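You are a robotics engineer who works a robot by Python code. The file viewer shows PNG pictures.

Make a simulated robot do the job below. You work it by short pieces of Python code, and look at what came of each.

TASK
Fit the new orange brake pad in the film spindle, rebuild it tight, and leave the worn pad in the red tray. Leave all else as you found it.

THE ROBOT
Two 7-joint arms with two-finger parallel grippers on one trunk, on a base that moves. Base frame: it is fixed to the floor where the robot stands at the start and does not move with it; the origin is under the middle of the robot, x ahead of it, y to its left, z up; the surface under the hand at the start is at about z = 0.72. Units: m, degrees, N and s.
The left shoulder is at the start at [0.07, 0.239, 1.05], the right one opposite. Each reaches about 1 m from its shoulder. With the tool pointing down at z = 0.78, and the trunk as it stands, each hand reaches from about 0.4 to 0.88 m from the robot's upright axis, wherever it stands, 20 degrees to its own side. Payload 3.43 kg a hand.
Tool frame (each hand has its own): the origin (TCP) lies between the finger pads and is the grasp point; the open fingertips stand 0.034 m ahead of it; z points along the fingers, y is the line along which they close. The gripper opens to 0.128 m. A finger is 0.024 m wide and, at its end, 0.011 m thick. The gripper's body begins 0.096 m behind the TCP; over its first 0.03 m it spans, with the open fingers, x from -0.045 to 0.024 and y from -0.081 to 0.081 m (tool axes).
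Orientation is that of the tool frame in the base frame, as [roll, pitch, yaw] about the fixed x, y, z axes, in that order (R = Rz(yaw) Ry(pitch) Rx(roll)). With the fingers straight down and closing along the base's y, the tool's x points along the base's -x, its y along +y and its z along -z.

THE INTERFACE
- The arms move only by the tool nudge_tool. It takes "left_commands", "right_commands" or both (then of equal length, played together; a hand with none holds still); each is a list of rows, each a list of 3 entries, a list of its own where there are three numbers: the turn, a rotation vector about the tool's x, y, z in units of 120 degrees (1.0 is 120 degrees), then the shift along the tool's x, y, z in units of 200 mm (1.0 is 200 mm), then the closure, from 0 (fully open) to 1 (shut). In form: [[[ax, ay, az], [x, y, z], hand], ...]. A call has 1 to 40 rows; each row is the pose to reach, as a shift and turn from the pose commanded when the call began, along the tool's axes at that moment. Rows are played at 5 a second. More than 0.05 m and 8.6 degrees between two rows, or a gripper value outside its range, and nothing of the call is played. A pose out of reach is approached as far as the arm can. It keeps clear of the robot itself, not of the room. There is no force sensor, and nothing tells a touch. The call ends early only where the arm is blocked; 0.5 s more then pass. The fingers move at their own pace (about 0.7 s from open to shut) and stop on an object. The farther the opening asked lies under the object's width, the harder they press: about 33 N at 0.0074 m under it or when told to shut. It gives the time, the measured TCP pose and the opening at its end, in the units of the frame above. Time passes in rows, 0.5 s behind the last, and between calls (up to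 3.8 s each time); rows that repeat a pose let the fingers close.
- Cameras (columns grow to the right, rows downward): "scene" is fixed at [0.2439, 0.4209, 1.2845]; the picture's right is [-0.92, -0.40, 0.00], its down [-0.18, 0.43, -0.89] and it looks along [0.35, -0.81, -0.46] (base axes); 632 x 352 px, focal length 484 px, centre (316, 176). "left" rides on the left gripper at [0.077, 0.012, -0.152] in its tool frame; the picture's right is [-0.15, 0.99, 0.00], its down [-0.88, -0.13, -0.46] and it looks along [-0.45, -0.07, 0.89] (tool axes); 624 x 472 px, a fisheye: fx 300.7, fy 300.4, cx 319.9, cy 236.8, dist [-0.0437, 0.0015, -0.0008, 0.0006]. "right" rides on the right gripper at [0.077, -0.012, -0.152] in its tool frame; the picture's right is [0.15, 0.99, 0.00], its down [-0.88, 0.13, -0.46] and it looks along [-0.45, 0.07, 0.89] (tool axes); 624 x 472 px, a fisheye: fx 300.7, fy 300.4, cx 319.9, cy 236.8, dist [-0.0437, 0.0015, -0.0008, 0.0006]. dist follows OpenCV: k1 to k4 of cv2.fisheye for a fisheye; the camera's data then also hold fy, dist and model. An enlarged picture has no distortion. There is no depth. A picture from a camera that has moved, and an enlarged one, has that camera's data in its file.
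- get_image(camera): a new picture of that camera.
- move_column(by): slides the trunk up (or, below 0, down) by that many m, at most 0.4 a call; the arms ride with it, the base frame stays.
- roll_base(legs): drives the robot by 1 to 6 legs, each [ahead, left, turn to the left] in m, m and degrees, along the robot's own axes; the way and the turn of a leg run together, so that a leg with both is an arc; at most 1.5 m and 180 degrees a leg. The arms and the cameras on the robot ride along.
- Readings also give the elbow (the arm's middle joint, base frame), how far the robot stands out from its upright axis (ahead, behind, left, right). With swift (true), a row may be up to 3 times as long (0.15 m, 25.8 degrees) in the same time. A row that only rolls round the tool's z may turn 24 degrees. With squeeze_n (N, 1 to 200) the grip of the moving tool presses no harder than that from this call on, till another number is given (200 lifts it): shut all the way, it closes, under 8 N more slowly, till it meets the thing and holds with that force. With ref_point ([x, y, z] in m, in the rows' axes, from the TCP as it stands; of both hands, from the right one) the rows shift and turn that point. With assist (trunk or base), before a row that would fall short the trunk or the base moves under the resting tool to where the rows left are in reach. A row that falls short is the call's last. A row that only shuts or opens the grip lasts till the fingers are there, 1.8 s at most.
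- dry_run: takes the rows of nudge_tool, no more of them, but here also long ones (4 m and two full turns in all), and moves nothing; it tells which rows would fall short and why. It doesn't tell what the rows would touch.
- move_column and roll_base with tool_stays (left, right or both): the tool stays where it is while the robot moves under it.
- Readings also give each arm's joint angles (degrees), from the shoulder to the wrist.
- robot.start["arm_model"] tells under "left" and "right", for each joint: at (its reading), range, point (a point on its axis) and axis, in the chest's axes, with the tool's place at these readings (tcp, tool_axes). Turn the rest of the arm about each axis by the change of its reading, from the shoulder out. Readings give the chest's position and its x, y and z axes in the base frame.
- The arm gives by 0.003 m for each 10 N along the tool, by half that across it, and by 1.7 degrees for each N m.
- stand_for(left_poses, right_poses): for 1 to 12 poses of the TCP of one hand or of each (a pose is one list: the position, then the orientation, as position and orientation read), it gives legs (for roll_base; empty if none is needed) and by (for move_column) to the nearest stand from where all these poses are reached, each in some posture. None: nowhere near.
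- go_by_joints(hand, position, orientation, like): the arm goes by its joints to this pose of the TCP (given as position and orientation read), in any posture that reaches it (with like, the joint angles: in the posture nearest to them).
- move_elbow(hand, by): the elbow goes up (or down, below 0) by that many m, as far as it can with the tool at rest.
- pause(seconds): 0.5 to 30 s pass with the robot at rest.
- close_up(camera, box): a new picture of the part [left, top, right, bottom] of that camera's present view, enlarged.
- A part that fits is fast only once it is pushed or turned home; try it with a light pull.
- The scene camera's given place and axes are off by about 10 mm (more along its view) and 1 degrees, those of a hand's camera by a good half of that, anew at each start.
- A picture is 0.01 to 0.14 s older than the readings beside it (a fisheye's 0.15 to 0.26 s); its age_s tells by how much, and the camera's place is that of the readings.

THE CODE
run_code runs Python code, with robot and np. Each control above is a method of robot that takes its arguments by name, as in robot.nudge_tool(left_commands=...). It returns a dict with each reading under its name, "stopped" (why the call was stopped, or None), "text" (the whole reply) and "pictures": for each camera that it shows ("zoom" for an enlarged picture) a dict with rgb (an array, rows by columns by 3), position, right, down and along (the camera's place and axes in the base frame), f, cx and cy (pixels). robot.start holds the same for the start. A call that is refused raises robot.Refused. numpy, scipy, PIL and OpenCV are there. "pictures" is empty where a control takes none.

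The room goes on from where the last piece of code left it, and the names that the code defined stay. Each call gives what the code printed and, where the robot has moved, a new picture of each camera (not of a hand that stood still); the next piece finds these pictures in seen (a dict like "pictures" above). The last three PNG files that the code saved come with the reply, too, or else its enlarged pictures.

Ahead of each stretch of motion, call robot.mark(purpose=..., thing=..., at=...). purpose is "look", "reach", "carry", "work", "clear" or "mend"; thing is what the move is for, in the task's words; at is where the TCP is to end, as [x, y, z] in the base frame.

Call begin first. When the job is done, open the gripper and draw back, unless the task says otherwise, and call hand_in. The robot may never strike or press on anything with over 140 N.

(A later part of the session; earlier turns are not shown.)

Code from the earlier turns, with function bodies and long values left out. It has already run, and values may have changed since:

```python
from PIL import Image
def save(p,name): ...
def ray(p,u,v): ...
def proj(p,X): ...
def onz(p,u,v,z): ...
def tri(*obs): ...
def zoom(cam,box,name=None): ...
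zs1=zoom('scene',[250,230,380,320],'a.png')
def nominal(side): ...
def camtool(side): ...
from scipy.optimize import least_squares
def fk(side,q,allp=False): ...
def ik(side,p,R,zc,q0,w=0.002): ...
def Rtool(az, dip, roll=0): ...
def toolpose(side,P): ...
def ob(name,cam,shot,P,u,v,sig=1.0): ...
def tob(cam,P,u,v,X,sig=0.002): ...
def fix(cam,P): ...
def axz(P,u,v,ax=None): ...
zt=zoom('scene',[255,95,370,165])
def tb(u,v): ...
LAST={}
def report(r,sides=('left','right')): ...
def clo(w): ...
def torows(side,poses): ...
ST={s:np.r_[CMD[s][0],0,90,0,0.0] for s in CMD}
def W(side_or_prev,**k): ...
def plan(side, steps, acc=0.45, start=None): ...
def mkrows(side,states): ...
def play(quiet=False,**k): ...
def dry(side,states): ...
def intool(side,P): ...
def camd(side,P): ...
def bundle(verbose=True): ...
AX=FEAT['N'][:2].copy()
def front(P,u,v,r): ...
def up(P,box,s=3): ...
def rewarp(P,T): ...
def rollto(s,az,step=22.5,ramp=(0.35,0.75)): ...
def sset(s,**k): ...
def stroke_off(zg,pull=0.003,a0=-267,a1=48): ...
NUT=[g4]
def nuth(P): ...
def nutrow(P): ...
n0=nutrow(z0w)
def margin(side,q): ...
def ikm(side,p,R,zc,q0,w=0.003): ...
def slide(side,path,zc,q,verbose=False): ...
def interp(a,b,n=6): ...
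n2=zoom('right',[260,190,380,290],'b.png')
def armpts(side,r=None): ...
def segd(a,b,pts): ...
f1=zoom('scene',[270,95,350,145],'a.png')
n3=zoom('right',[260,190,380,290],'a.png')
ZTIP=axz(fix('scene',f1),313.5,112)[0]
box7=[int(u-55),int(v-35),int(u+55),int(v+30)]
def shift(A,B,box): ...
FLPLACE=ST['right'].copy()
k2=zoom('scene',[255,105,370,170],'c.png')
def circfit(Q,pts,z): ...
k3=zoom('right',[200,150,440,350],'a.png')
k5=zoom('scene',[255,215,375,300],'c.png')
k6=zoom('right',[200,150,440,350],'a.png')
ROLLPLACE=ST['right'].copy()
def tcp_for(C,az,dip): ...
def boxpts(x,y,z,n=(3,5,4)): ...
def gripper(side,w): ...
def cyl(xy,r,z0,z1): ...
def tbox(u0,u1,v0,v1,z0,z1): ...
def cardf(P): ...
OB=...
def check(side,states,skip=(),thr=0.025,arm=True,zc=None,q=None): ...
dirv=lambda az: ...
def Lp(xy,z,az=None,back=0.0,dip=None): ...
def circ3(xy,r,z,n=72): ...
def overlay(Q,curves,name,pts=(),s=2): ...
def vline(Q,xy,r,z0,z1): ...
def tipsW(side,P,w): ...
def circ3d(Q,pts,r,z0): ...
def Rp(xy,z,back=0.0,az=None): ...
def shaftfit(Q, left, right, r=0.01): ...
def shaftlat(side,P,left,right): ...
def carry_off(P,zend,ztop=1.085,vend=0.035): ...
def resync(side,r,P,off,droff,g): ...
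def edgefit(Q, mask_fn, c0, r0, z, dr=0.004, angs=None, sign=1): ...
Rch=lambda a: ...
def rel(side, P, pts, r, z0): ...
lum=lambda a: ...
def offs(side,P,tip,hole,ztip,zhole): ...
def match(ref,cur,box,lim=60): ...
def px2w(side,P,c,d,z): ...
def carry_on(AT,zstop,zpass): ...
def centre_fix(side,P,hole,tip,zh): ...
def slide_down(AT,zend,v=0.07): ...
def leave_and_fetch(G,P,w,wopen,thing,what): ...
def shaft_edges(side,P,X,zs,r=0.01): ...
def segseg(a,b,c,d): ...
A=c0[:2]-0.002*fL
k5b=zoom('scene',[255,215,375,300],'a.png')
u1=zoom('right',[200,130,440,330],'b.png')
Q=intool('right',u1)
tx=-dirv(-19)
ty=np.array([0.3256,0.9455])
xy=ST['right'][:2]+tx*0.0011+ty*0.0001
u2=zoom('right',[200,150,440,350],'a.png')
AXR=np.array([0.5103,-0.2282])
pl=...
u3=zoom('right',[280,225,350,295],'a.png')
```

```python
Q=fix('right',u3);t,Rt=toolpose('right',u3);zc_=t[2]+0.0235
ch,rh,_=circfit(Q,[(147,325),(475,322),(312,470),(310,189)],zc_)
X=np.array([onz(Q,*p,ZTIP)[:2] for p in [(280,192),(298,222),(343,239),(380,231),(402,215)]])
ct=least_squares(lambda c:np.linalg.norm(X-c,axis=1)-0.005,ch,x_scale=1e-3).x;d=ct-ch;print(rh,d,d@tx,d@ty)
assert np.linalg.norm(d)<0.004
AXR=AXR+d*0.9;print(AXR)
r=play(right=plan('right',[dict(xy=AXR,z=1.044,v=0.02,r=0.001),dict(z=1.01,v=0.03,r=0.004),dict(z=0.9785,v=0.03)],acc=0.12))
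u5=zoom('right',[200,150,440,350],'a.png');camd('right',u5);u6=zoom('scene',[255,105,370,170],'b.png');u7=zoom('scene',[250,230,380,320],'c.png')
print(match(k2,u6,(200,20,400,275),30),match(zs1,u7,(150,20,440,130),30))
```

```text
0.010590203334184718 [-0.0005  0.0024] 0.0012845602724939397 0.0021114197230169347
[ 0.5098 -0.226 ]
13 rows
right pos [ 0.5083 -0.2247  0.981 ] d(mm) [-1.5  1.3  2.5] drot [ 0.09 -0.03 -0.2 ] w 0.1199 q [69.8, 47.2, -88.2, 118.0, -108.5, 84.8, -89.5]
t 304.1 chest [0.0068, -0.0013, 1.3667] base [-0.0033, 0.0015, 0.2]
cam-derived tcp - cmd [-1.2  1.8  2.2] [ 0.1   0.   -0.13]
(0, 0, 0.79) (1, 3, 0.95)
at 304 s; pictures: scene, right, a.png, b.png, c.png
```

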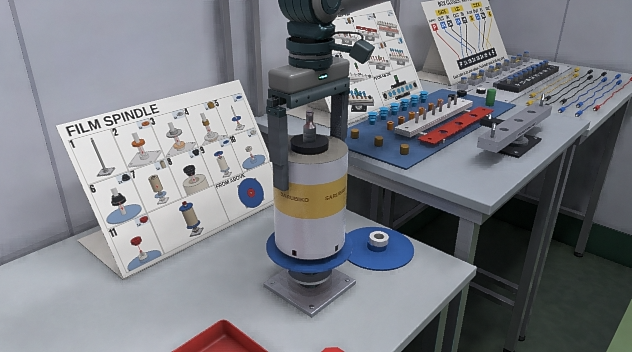

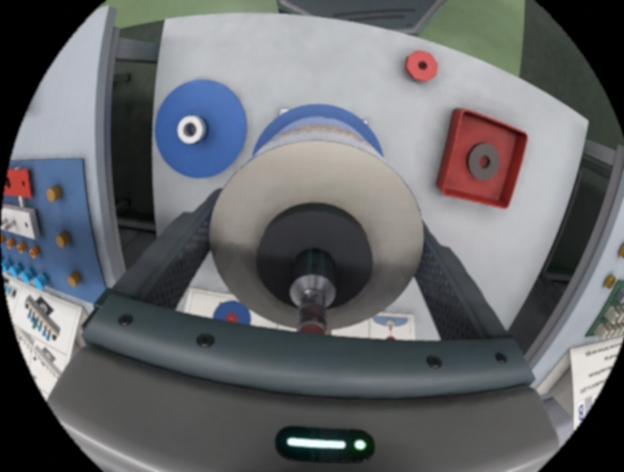

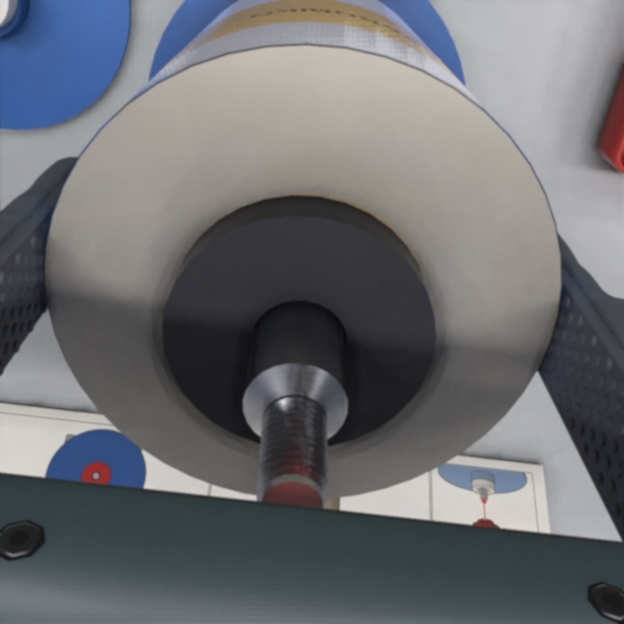

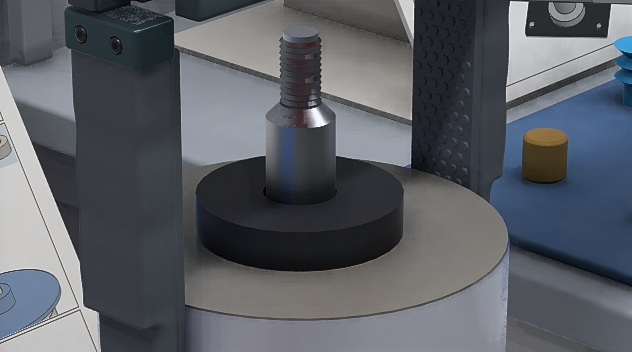

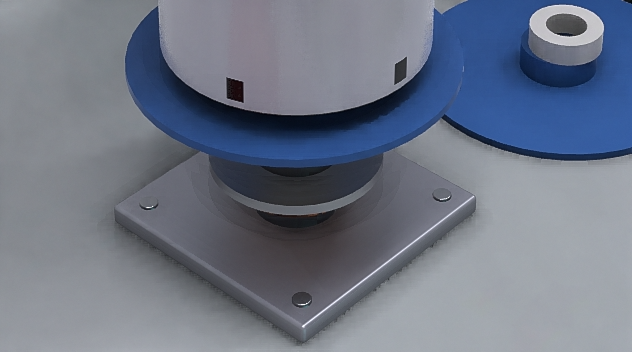

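```python
AXR=AXR+[0.0015,-0.0014]
s=sset(ST['right'],xy=AXR,z=0.9798)
r=play(right=[s,s,s,sset(s,w=0.128)])
u5=zoom('right',[200,150,440,350],'a.png');camd('right',u5);u6=zoom('scene',[255,105,370,170],'b.png');u7=zoom('scene',[250,230,380,320],'c.png')
print(match(k2,u6,(200,20,400,275),30),match(k2,u6,(200,280,480,345),30),match(zs1,u7,(150,20,440,130),30))
print(AXR)
```

```text
4 rows
right pos [ 0.5104 -0.2275  0.9824] d(mm) [-0.9 -0.1  2.6] drot [ 0.22  0.03 -0.1 ] w 0.1278 q [69.9, 47.3, -88.0, 117.7, -108.2, 84.8, -90.0]
t 305.5 chest [0.006, -0.0008, 1.3662] base [-0.0033, 0.0015, 0.2]
cam-derived tcp - cmd [-0.8  1.7  2. ] [ 0.26  0.02 -0.1 ]
(0, -1, 0.8) (-2, -1, 0.94) (-1, -1, 0.98)
[ 0.5113 -0.2274]
at 305 s; pictures: scene, right, a.png, b.png, c.png
```

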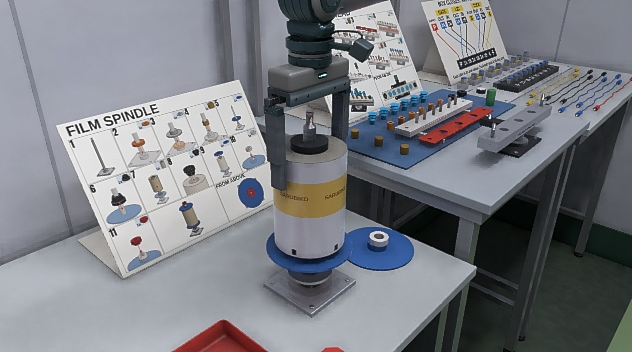

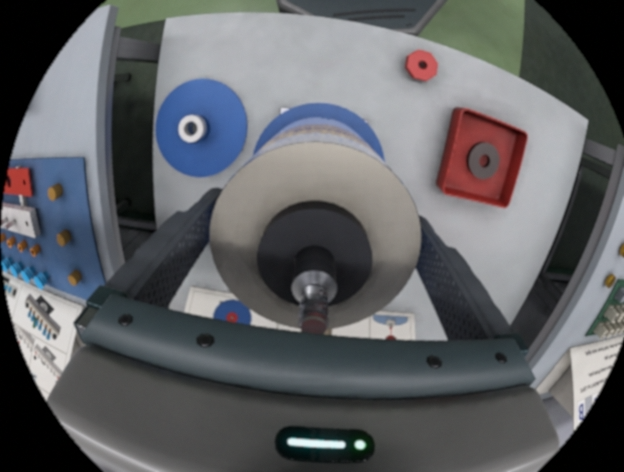

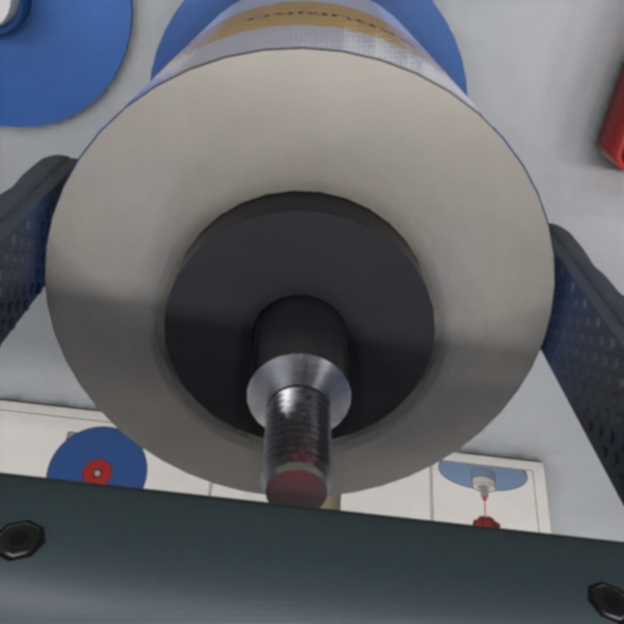

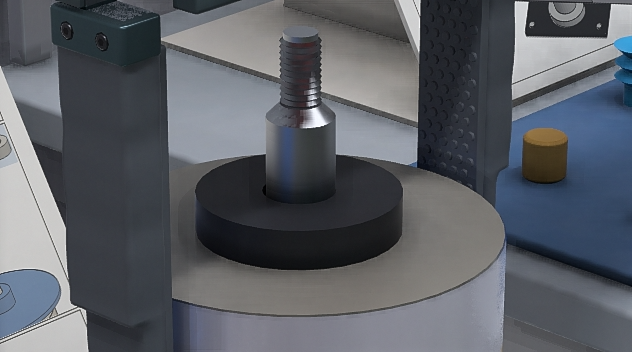

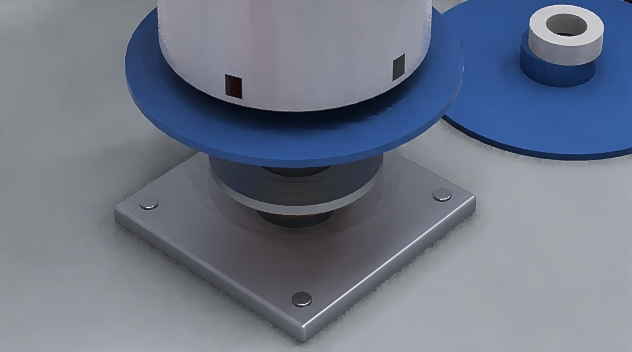

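```python
OB['roll']=cyl(AX,.06,.822,.9935)
AZF=38
robot.mark(purpose='clear',thing='film roll',at=[*AXR,1.11])
PFG=FLPLACE[:2]+[-0.0008,0.0005]
pl=plan('right',[dict(z=1.115,v=0.12,r=0.025),dict(xy=PFG+[-0.0,-0.005],z=1.11,az=10,w=0.09,r=0.05),dict(xy=PFG,z=0.86,az=AZF,w=0.062,r=0.01),dict(z=0.785,r=0.005),dict(z=0.7605,v=0.04,hold=1)]);check('right',pl);dry('right',pl)
n=next(i for i,s in enumerate(pl) if s[2]>1.09)
robot.mark(purpose='reach',thing='top flange with its spacer',at=[*PFG,0.7605])
r=play(right=pl)
v1=zoom('right',[260,190,380,290],'a.png');camd('right',v1);v2=zoom('scene',box7,'b.png')
```

```text
right 23 rows; near: {('finger', 'roll'): (0.0037, 0), ('finger', 'spacer'): (0.0071, 18), ('finger', 'table'): (0.0075, 22), ('finger', 'topfl'): (0.0035, 22)} ik err 0.0 q end [  63.   57. -117.  102. -122.   47. -157.]
every row is in reach
23 rows
right pos [ 0.4311 -0.3886  0.7615] d(mm) [-1.9 -0.3  1. ] drot [ 0.1  0.2 -0. ] w 0.0619 q [50.6, 59.4, -98.9, 102.6, -124.1, 55.0, -162.1]
t 310.3 chest [0.0043, -0.0008, 1.3665] base [-0.0033, 0.0015, 0.2]
cam-derived tcp - cmd [-0.2 -0.3  0.5] [0.1  0.15 0.02]
at 310 s; pictures: scene, right, a.png, b.png
```

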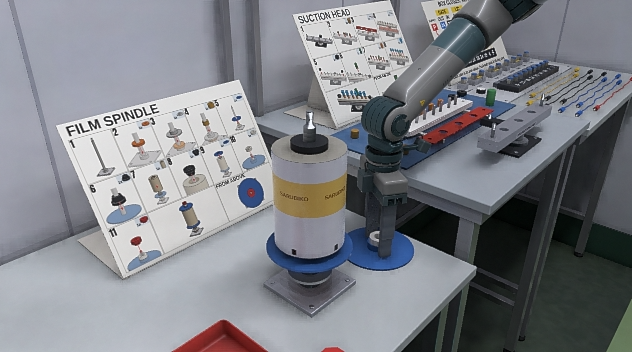

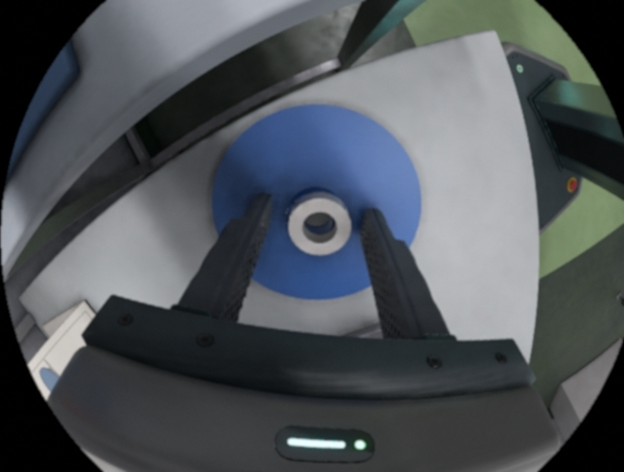

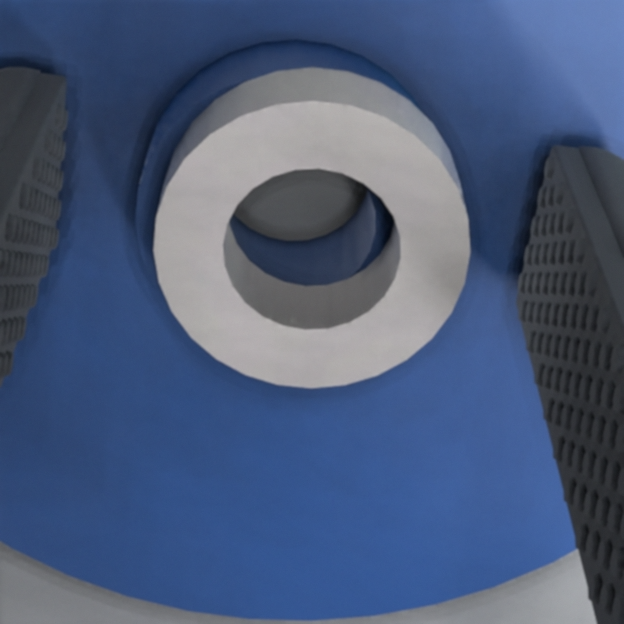

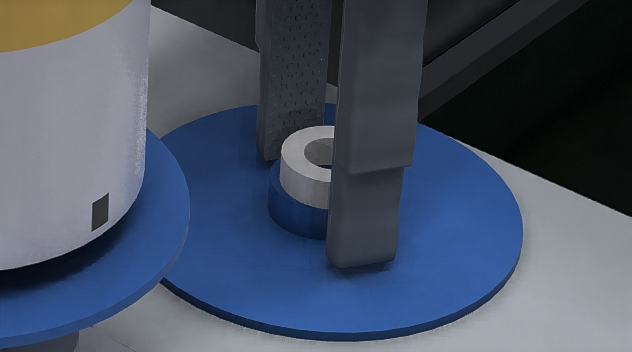

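```python
txF=-dirv(AZF);tyF=np.array([-dirv(AZF)[1],dirv(AZF)[0]])
s=sset(ST['right'],xy=ST['right'][:2]+txF*0.0012-tyF*0.0007,z=0.7598,w=0.054)
r=play(right=[s,sset(s,w=0.050),sset(s,w=0.046),sset(s,w=0.042),sset(s,w=0.038),sset(s,w=0)])
v3=zoom('right',[260,190,380,290],'a.png');camd('right',v3)
```

```text
6 rows
right pos [ 0.432  -0.3884  0.761 ] d(mm) [-0.5  1.2  1.2] drot [ 0.02  0.14 -0.  ] w 0.039 q [50.6, 59.4, -98.9, 102.5, -124.2, 54.9, -162.1]
t 312.7 chest [0.0042, -0.0007, 1.3665] base [-0.0033, 0.0015, 0.2]
cam-derived tcp - cmd [ 1.1 -0.7  0.7] [ 0.05 -0.03  0.03]
at 313 s; pictures: scene, right, a.png
```

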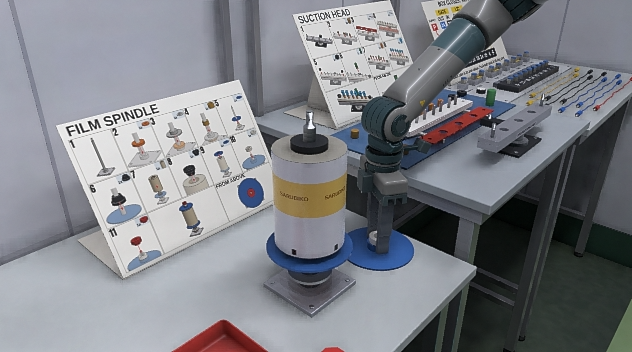

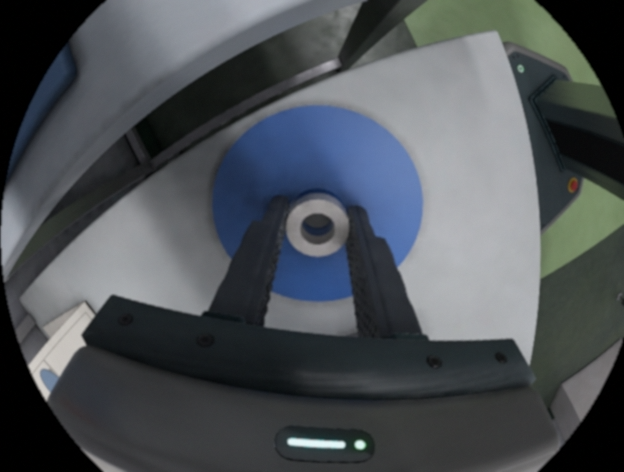

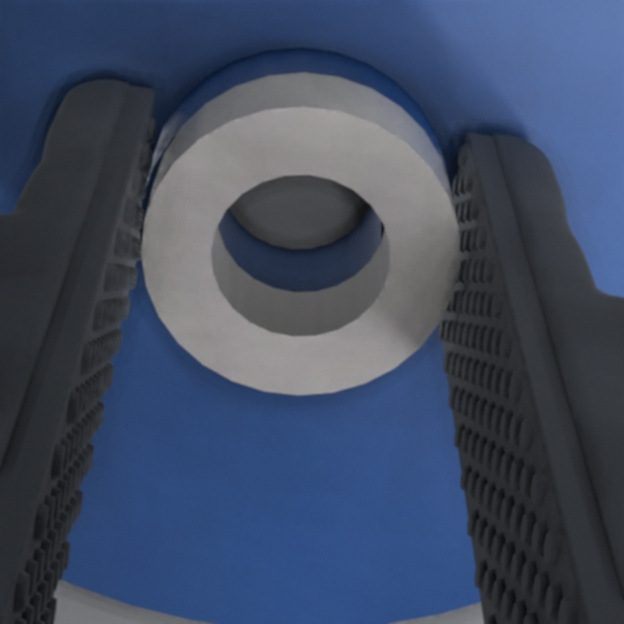

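```python
AXR=np.array([0.5106,-0.2272])
pl=plan('right',[dict(z=1.115,r=0.05,v=0.11),dict(xy=AXR,z=1.114,r=0.012,v=0.1),dict(z=1.098,v=0.04,hold=1)],acc=0.12);check('right',pl,skip=('spacer','topfl'));dry('right',pl)
robot.mark(purpose='carry',thing='top flange with its spacer onto the shaft',at=[*AXR,1.0455])
r=play(right=pl)
v4=zoom('right',[260,190,380,290],'a.png');camd('right',v4);v5=zoom('scene',[255,70,370,165],'b.png')
```

```text
right 31 rows; near: {('finger', 'table'): (0.0102, 0), ('finger', 'shaft'): (0.0134, 29)} ik err 0.01 q end [ 110.   43. -123.  121.  -86.   66. -145.]
every row is in reach
31 rows
right pos [ 0.5101 -0.2237  1.0982] d(mm) [-0.5  3.5  0.2] drot [ 0.18 -0.24  0.  ] w 0.039 q [81.7, 48.4, -84.5, 122.3, -95.4, 92.0, -144.5]
t 319.1 chest [0.0063, -0.0017, 1.3676] base [-0.0033, 0.0015, 0.2]
cam-derived tcp - cmd [-0.8  2.6  0.4] [ 0.26 -0.21  0.02]
at 319 s; pictures: scene, right, a.png, b.png
```

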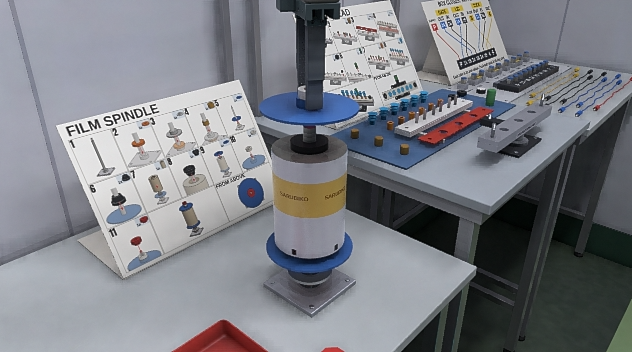

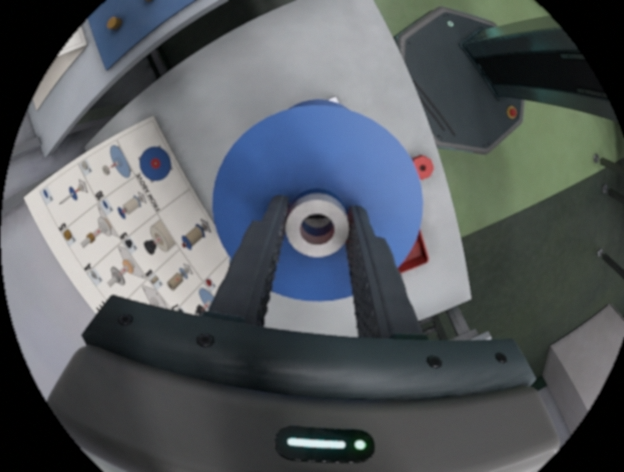

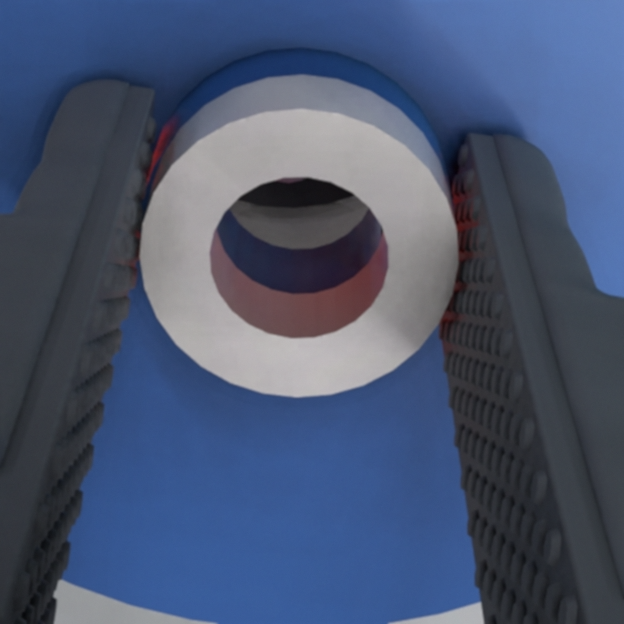

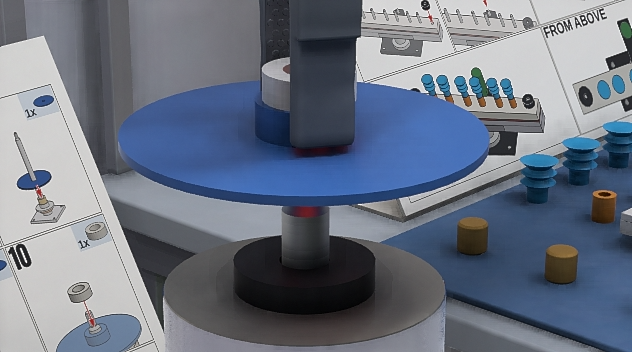

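```python
AXR=AXR+[0.0003,-0.0023]
r=play(right=plan('right',[dict(xy=AXR,z=1.095,v=0.02,r=0.001),dict(z=1.0745,v=0.03,hold=1)],acc=0.12))
v6=zoom('right',[280,195,355,260],'a.png');camd('right',v6);v7=zoom('scene',[255,90,370,165],'b.png')
```

```text
7 rows
right pos [ 0.5094 -0.2276  1.0763] d(mm) [-1.5  1.9  1.8] drot [ 0.18 -0.24  0.  ] w 0.039 q [79.5, 48.8, -85.5, 121.7, -98.0, 90.4, -145.4]
t 320.7 chest [0.0064, -0.0017, 1.3676] base [-0.0033, 0.0015, 0.2]
cam-derived tcp - cmd [-2.1  0.7 -1. ] [ 0.19 -0.12  0.02]
at 321 s; pictures: scene, right, a.png, b.png
```

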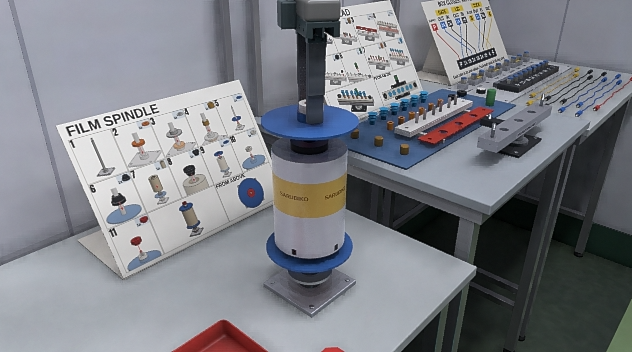

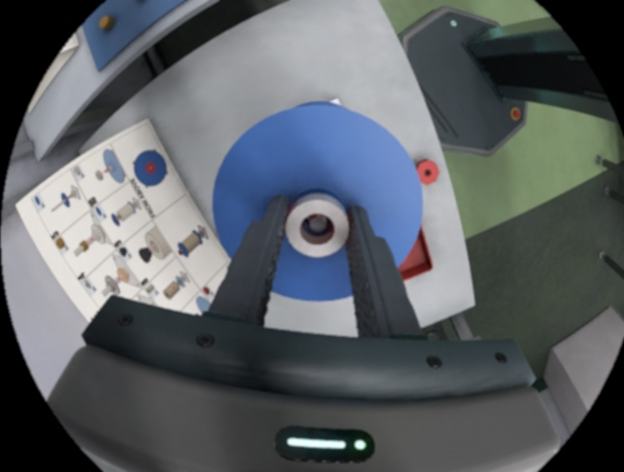

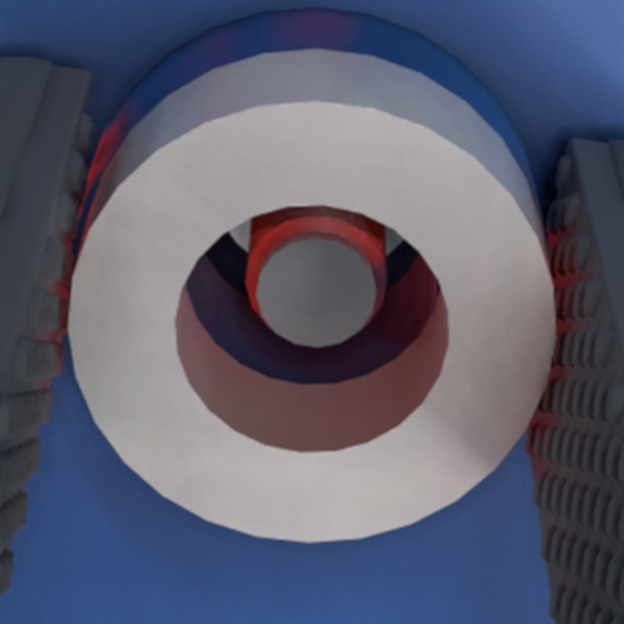

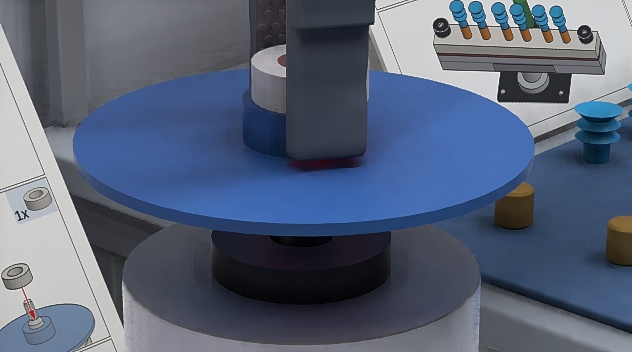

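```python
AXR=AXR+tyF*0.0004
r=play(right=plan('right',[dict(xy=AXR,z=1.0438,v=0.018)],acc=0.1))
v8=zoom('right',[260,190,380,290],'a.png');camd('right',v8);v9=zoom('scene',[270,95,350,145],'b.png');v10=zoom('scene',[255,95,370,165],'c.png')
print(match(zt,v10,(60,240,540,345),20))
```

```text
10 rows
right pos [ 0.51   -0.229   1.0456] d(mm) [-0.7  0.2  1.8] drot [ 0.18 -0.24  0.  ] w 0.039 q [76.6, 48.5, -86.8, 120.9, -101.4, 88.4, -145.8]
t 323.3 chest [0.0063, -0.0014, 1.3676] base [-0.0033, 0.0015, 0.2]
cam-derived tcp - cmd [-1.2  2.3  2.6] [ 0.3  -0.19  0.11]
(0, -1, 0.83)
at 323 s; pictures: scene, right, a.png, b.png, c.png
```

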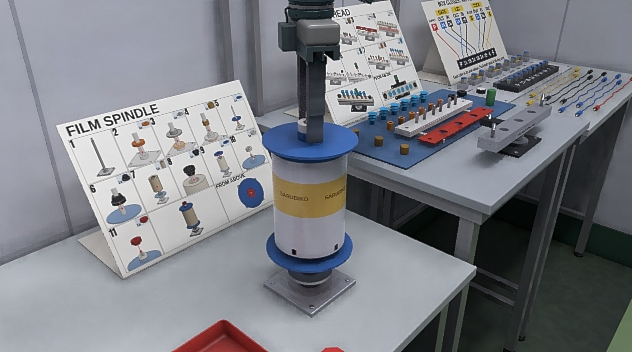

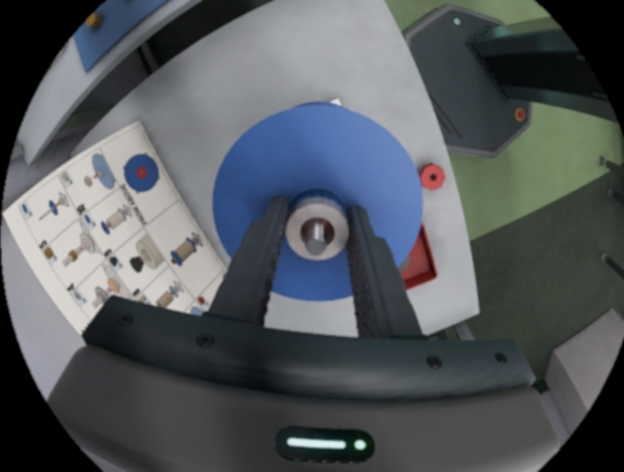

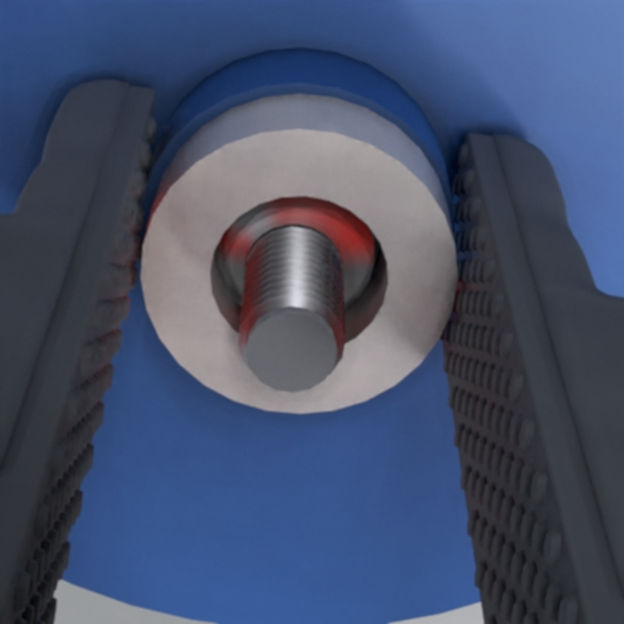

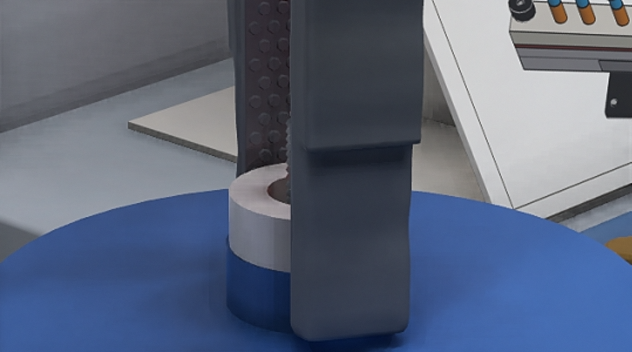

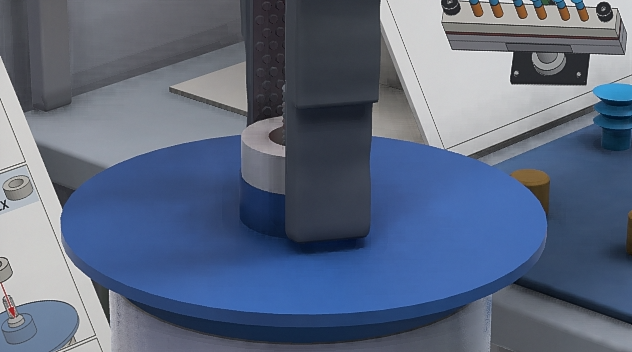

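```python
OB.pop('spacer');OB.pop('topfl');OB['topflange']=cyl(AX,.075,1.005,1.009);OB['hub']=cyl(AX,.02,1.009,1.036)
robot.mark(purpose='clear',thing='top flange',at=[*AXR,1.11])
r=play(right=[sset(ST['right'],w=0.06,z=1.0455)],quiet=True)
PNG=np.array([0.4038,-0.0692])
pl=plan('right',[dict(z=1.125,v=0.12,r=0.02),dict(xy=PNG,z=1.115,az=-19,w=0.064,r=0.06),dict(z=0.81)]);check('right',pl,thr=0.04);dry('right',pl)
robot.mark(purpose='reach',thing='red nut',at=[*PNG,0.76])
r=play(right=pl)
rim=circ3(AX,.075,1.009);P=armpts('right');print('gap now',segd(P[3],P[5],rim))
q,e=ikm('right',[*PNG,0.7595],Rtool(-19,90),LAST['chest position'][2],np.array(LAST['right_joint angles']));P=armpts('right',dict(LAST,**{'right_joint angles':q}));print('gap at the nut',segd(P[3],P[5],rim),q.round(0))
y7=zoom('right',[270,165,370,245],'a.png');camd('right',y7);y8=zoom('scene',[270,95,350,145],'b.png');print(match(f1,y8,(215,90,415,345),20))
```

```text
right 19 rows; near: {('finger', 'shaft'): (0.0178, 0), ('finger', 'roll'): (0.0266, 0), ('finger', 'topflange'): (0.0111, 0), ('finger', 'hub'): (0.0078, 0), ('body', 'topflange'): (0.0369, 15), ('forearm', 'topflange'): (0.0312, 18), ('finger', 'nut'): (0.0343, 18), ('finger', 'trayN'): (0.038, 18), ('finger', 'trayR'): (0.038, 18)} ik err 0.0 q end [  56.   26. -103.  111. -130.   78.  -67.]
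every row is in reach
19 rows
right pos [ 0.4027 -0.0681  0.8117] d(mm) [-1.1  1.1  1.7] drot [0.06 0.19 0.1 ] w 0.0632 q [56.4, 25.4, -103.6, 111.7, -129.6, 77.7, -66.5]
t 329.0 chest [0.0063, -0.0001, 1.3696] base [-0.0033, 0.0015, 0.2]
gap now 0.08467113579506454
gap at the nut 0.05461305294121928 [  53.   24. -105.  104. -133.   72.  -69.]
cam-derived tcp - cmd [-0.5  0.2  2. ] [ 0.24  0.07 -0.  ]
(1, 0, 0.9)
at 329 s; pictures: scene, right, a.png, b.png
```

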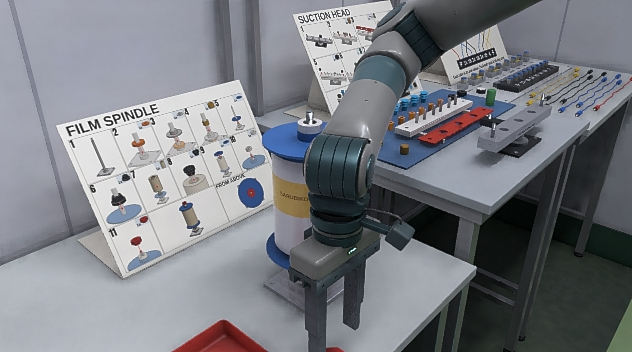

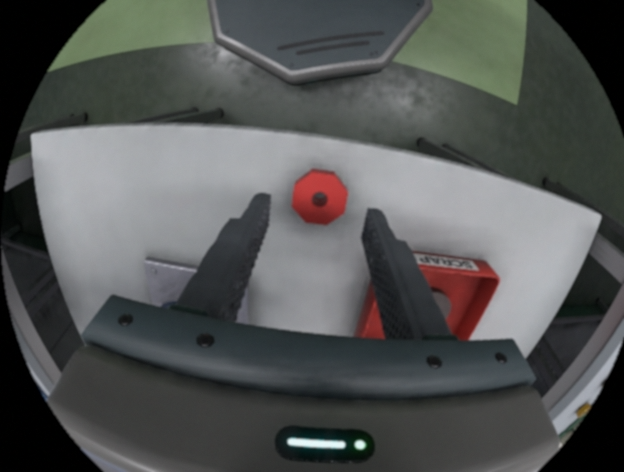

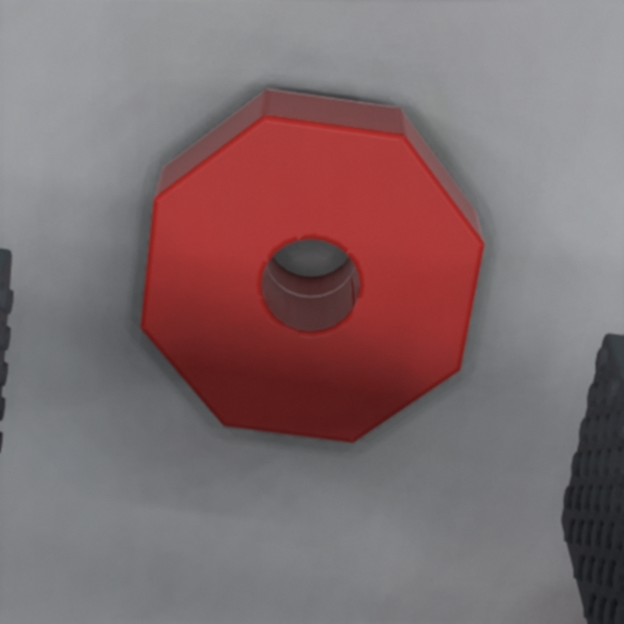

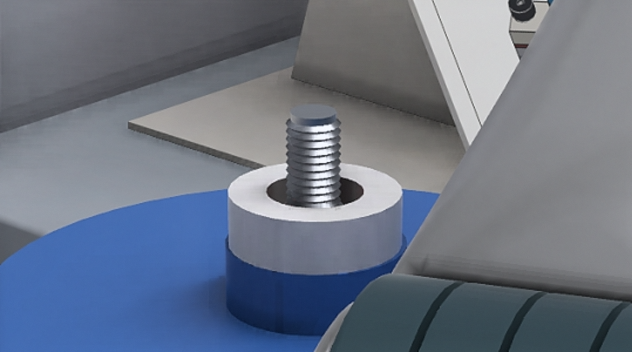

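```python
Q=intool('right',y7);X=onz(Q,311,285,0.8118-0.7432);Q0=intool('right',n3);X0=onz(Q0,299,245,0.7608-0.7432);print(X,X0)
dd=tx*(X[0]-X0[0])+ty*(X[1]-X0[1]);print(dd)
r=play(right=plan('right',[dict(xy=PNG+dd,z=0.7590,w=0.058,v=0.06,hold=1)]))
y9=zoom('right',[260,190,380,290],'a.png');camd('right',y9)
P=armpts('right');print('gap',segd(P[3],P[5],rim))
d=match(n2,y9,(160,10,450,395));print(d)
```

```text
[0.0004 0.0013 0.0686] [0.0004 0.     0.0176]
[0.0004 0.0012]
6 rows
right pos [ 0.4048 -0.0683  0.7603] d(mm) [ 0.6 -0.3  1.3] drot [ 0.28 -0.1   0.1 ] w 0.0586 q [52.8, 23.9, -105.1, 104.5, -132.9, 72.7, -69.0]
t 330.6 chest [0.0062, -0.0001, 1.3696] base [-0.0033, 0.0015, 0.2]
cam-derived tcp - cmd [1.7 0.7 2.2] [ 0.34 -0.13  0.11]
gap 0.057168613504523264
(1, -1, 0.85)
at 331 s; pictures: scene, right, a.png
```

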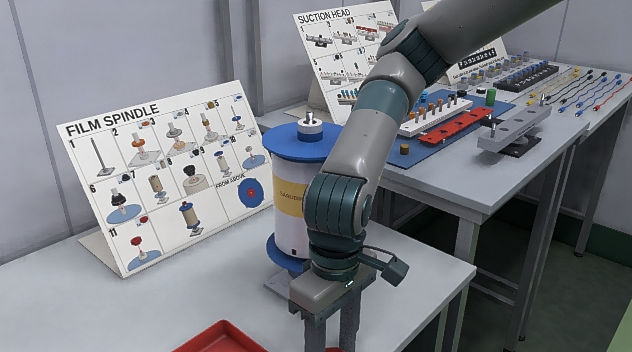

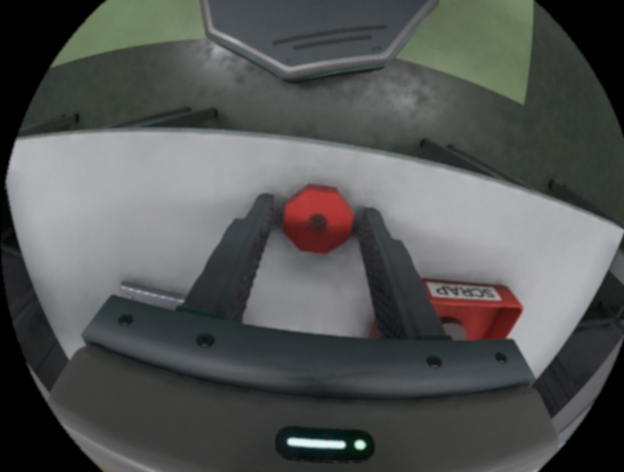

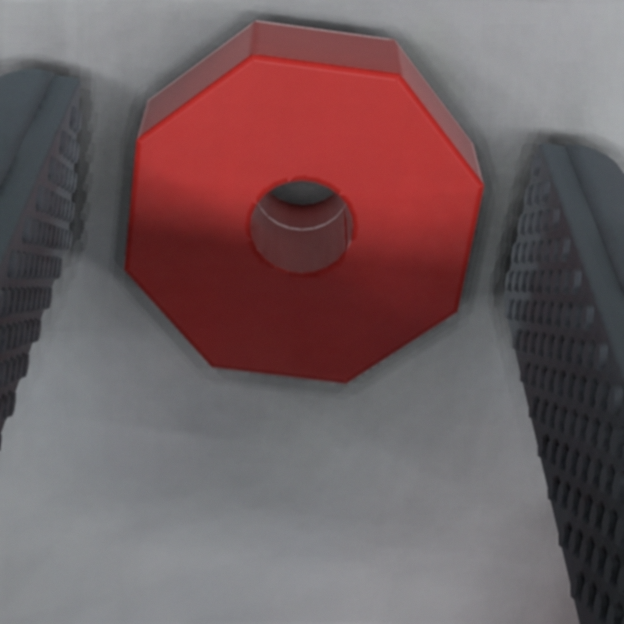

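```python
s=sset(ST['right'],xy=ST['right'][:2]+tx*0.002,z=0.7583,w=0.054)
r=play(right=[s,s,s,sset(s,w=0)],quiet=True);print(LAST['right_grip_width'])
y10=zoom('right',[260,190,380,290],'c.png');print(match(n2,y10,(160,10,450,395)))
assert 0.042<LAST['right_grip_width']<0.047
AXN=np.array([0.5107,-0.2278])
pl=plan('right',[dict(z=1.125,r=0.06),dict(xy=AXN,z=1.122,az=48,r=0.015),dict(z=1.096,v=0.04,hold=1)],acc=0.35);check('right',pl,skip=('nut',));dry('right',pl)
robot.mark(purpose='carry',thing='red nut onto the thread',at=[*AXN,1.08])
r=play(right=pl)
y11=zoom('right',[260,190,380,290],'a.png');camd('right',y11);y12=zoom('scene',[270,85,350,135],'b.png')
```

```text
0.0446
(-3, 19, 0.76)
right 22 rows; near: {('finger', 'table'): (0.0123, 0), ('forearm', 'topflange'): (0.008, 0), ('finger', 'shaft'): (0.0115, 21)} ik err 0.0 q end [  81.   49.  -85.  121.  -96.   91. -156.]
every row is in reach
22 rows
right pos [ 0.5076 -0.2258  1.0978] d(mm) [-3.1  2.   1.8] drot [-0.21 -0.08  0.  ] w 0.0446 q [81.2, 48.5, -84.1, 122.4, -95.7, 92.6, -154.5]
t 337.0 chest [0.0058, -0.0008, 1.3681] base [-0.0033, 0.0015, 0.2]
cam-derived tcp - cmd [-3.4  1.6  1. ] [-0.13 -0.06  0.04]
at 337 s; pictures: scene, right, c.png, a.png, b.png
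```

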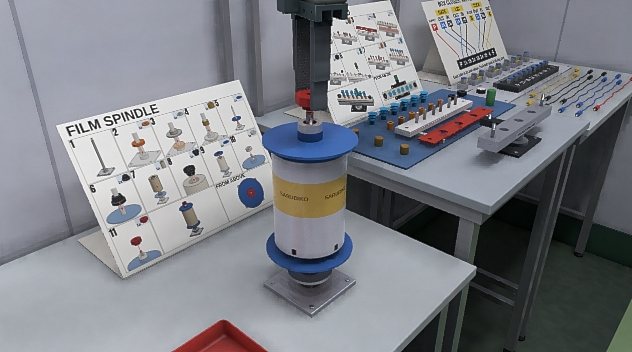

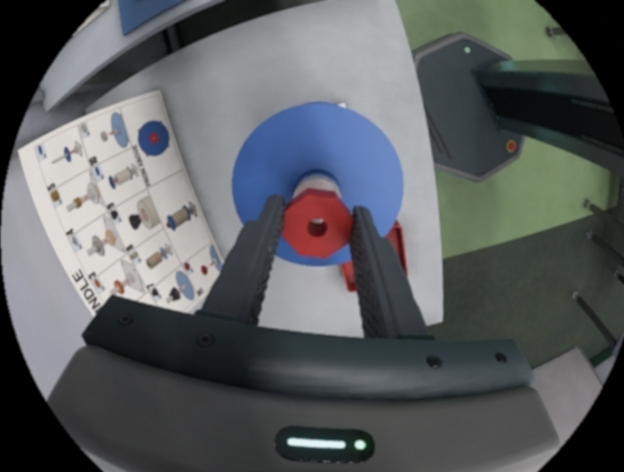

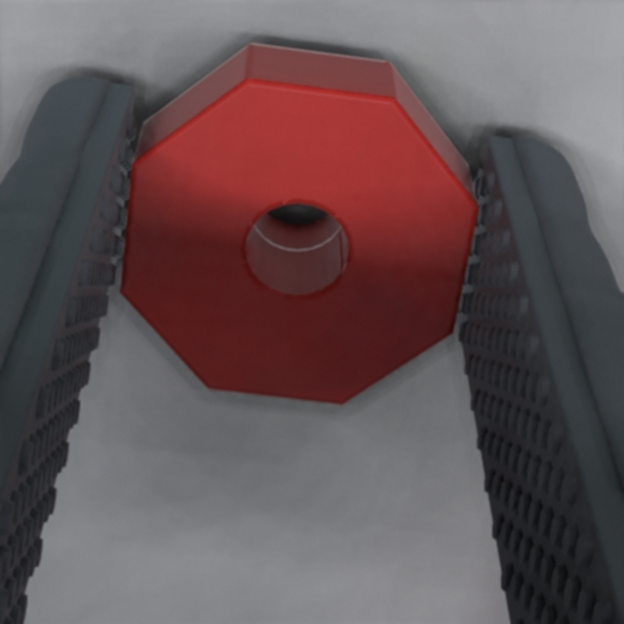

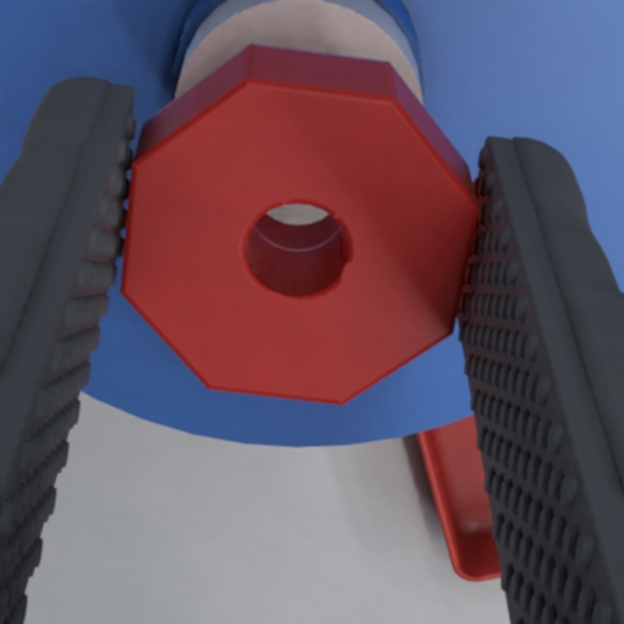

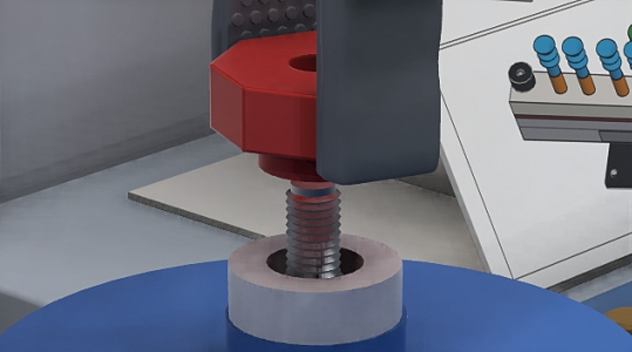

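```python
y13=zoom('right',[225,90,410,275],'a.png')
Q=intool('right',y13);blue=lambda a:(a[...,2]-a[...,0])
zf=1.0975-1.009
pts=edgefit(Q,blue,[0,0],0.075,zf,0.005,[a for a in range(0,360,8) if abs(a)<100 or a>260 or 160<a<200 ])
ok=np.ones(len(pts),bool)
for it in range(4):
    c,rr,e=circfit(Q,pts[ok],zf);res=np.array([np.linalg.norm(onz(Q,*p,zf)[:2]-c)-rr for p in pts]);ok=np.abs(res)<max(0.0004,1.5*e)
print('flange in tool',c,rr,e,ok.sum())
Qn=intool('right',y11);print('nut in tool',onz(Qn,297,249,0.0175),'sp',circfit(Qn,[(175,97),(420,98),(300,-8),(215,22),(385,25)],1.0975-1.0352))
Qs=fix('scene',y12);print('nut scene',axz(Qs,311,63),axz(Qs,210,65),axz(Qs,259,158),'tip',axz(Qs,313.5,187), 'thr',axz(Qs,287,215),axz(Qs,340,215))
```

```text
flange in tool [ 0.0002 -0.0009] 0.07395362396295725 9.948970756519274e-05 27
nut in tool [-0.0001 -0.0002  0.0175] sp (array([ 0.0012, -0.0008]), np.float64(0.018254938066992694), np.float64(7.781608928162807e-05))
nut scene (np.float64(1.0789), -0.0003) (np.float64(1.0786), -0.0216) (np.float64(1.0579), -0.0114) tip (np.float64(1.0514), 0.0002) thr (np.float64(1.045), -0.0055) (np.float64(1.0451), 0.0059)
at 337 s; pictures: a.png
```

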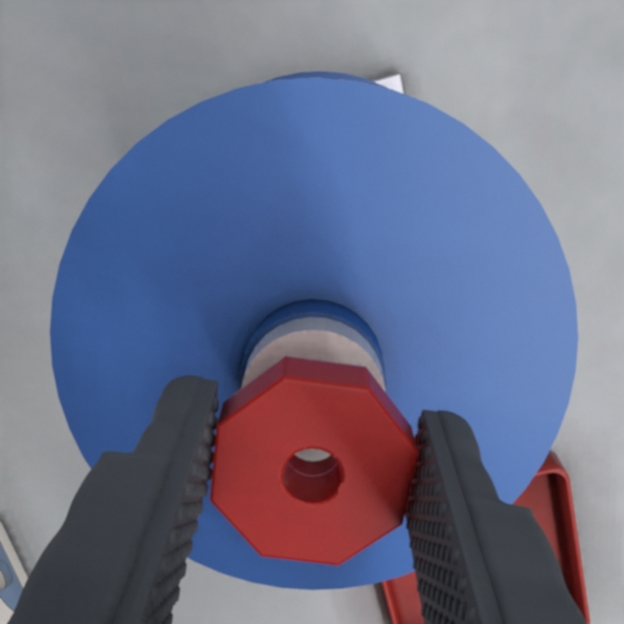

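```python
AXN=AXN+[0.00095,-0.00055]
r=play(right=plan('right',[dict(xy=AXN,z=1.094,v=0.01,r=0.0008),dict(z=1.0835,v=0.012,hold=1)],acc=0.1))
NUT2=[zoom('scene',[270,90,350,140],'b.png')];y14=zoom('right',[260,190,380,290],'a.png');camd('right',y14)
print('h',(n0-nutrow(NUT2[-1]))/4400)
Image.fromarray(np.hstack([up(P,(195,30,300,280),3) for P in (NUT[-2],NUT[-1],NUT2[-1])])).save('c.png')
```

```text
8 rows
right pos [ 0.5113 -0.228   1.0855] d(mm) [-0.4  0.3  2. ] drot [-0.13 -0.15  0.  ] w 0.0446 q [80.1, 48.5, -84.5, 121.8, -96.9, 91.9, -155.1]
t 338.8 chest [0.0057, -0.0008, 1.3681] base [-0.0033, 0.0015, 0.2]
cam-derived tcp - cmd [0.  0.7 1.6] [-0.1  -0.12 -0.02]
h 0.01049326509873302
at 339 s; pictures: scene, right, b.png, a.png, c.png
```

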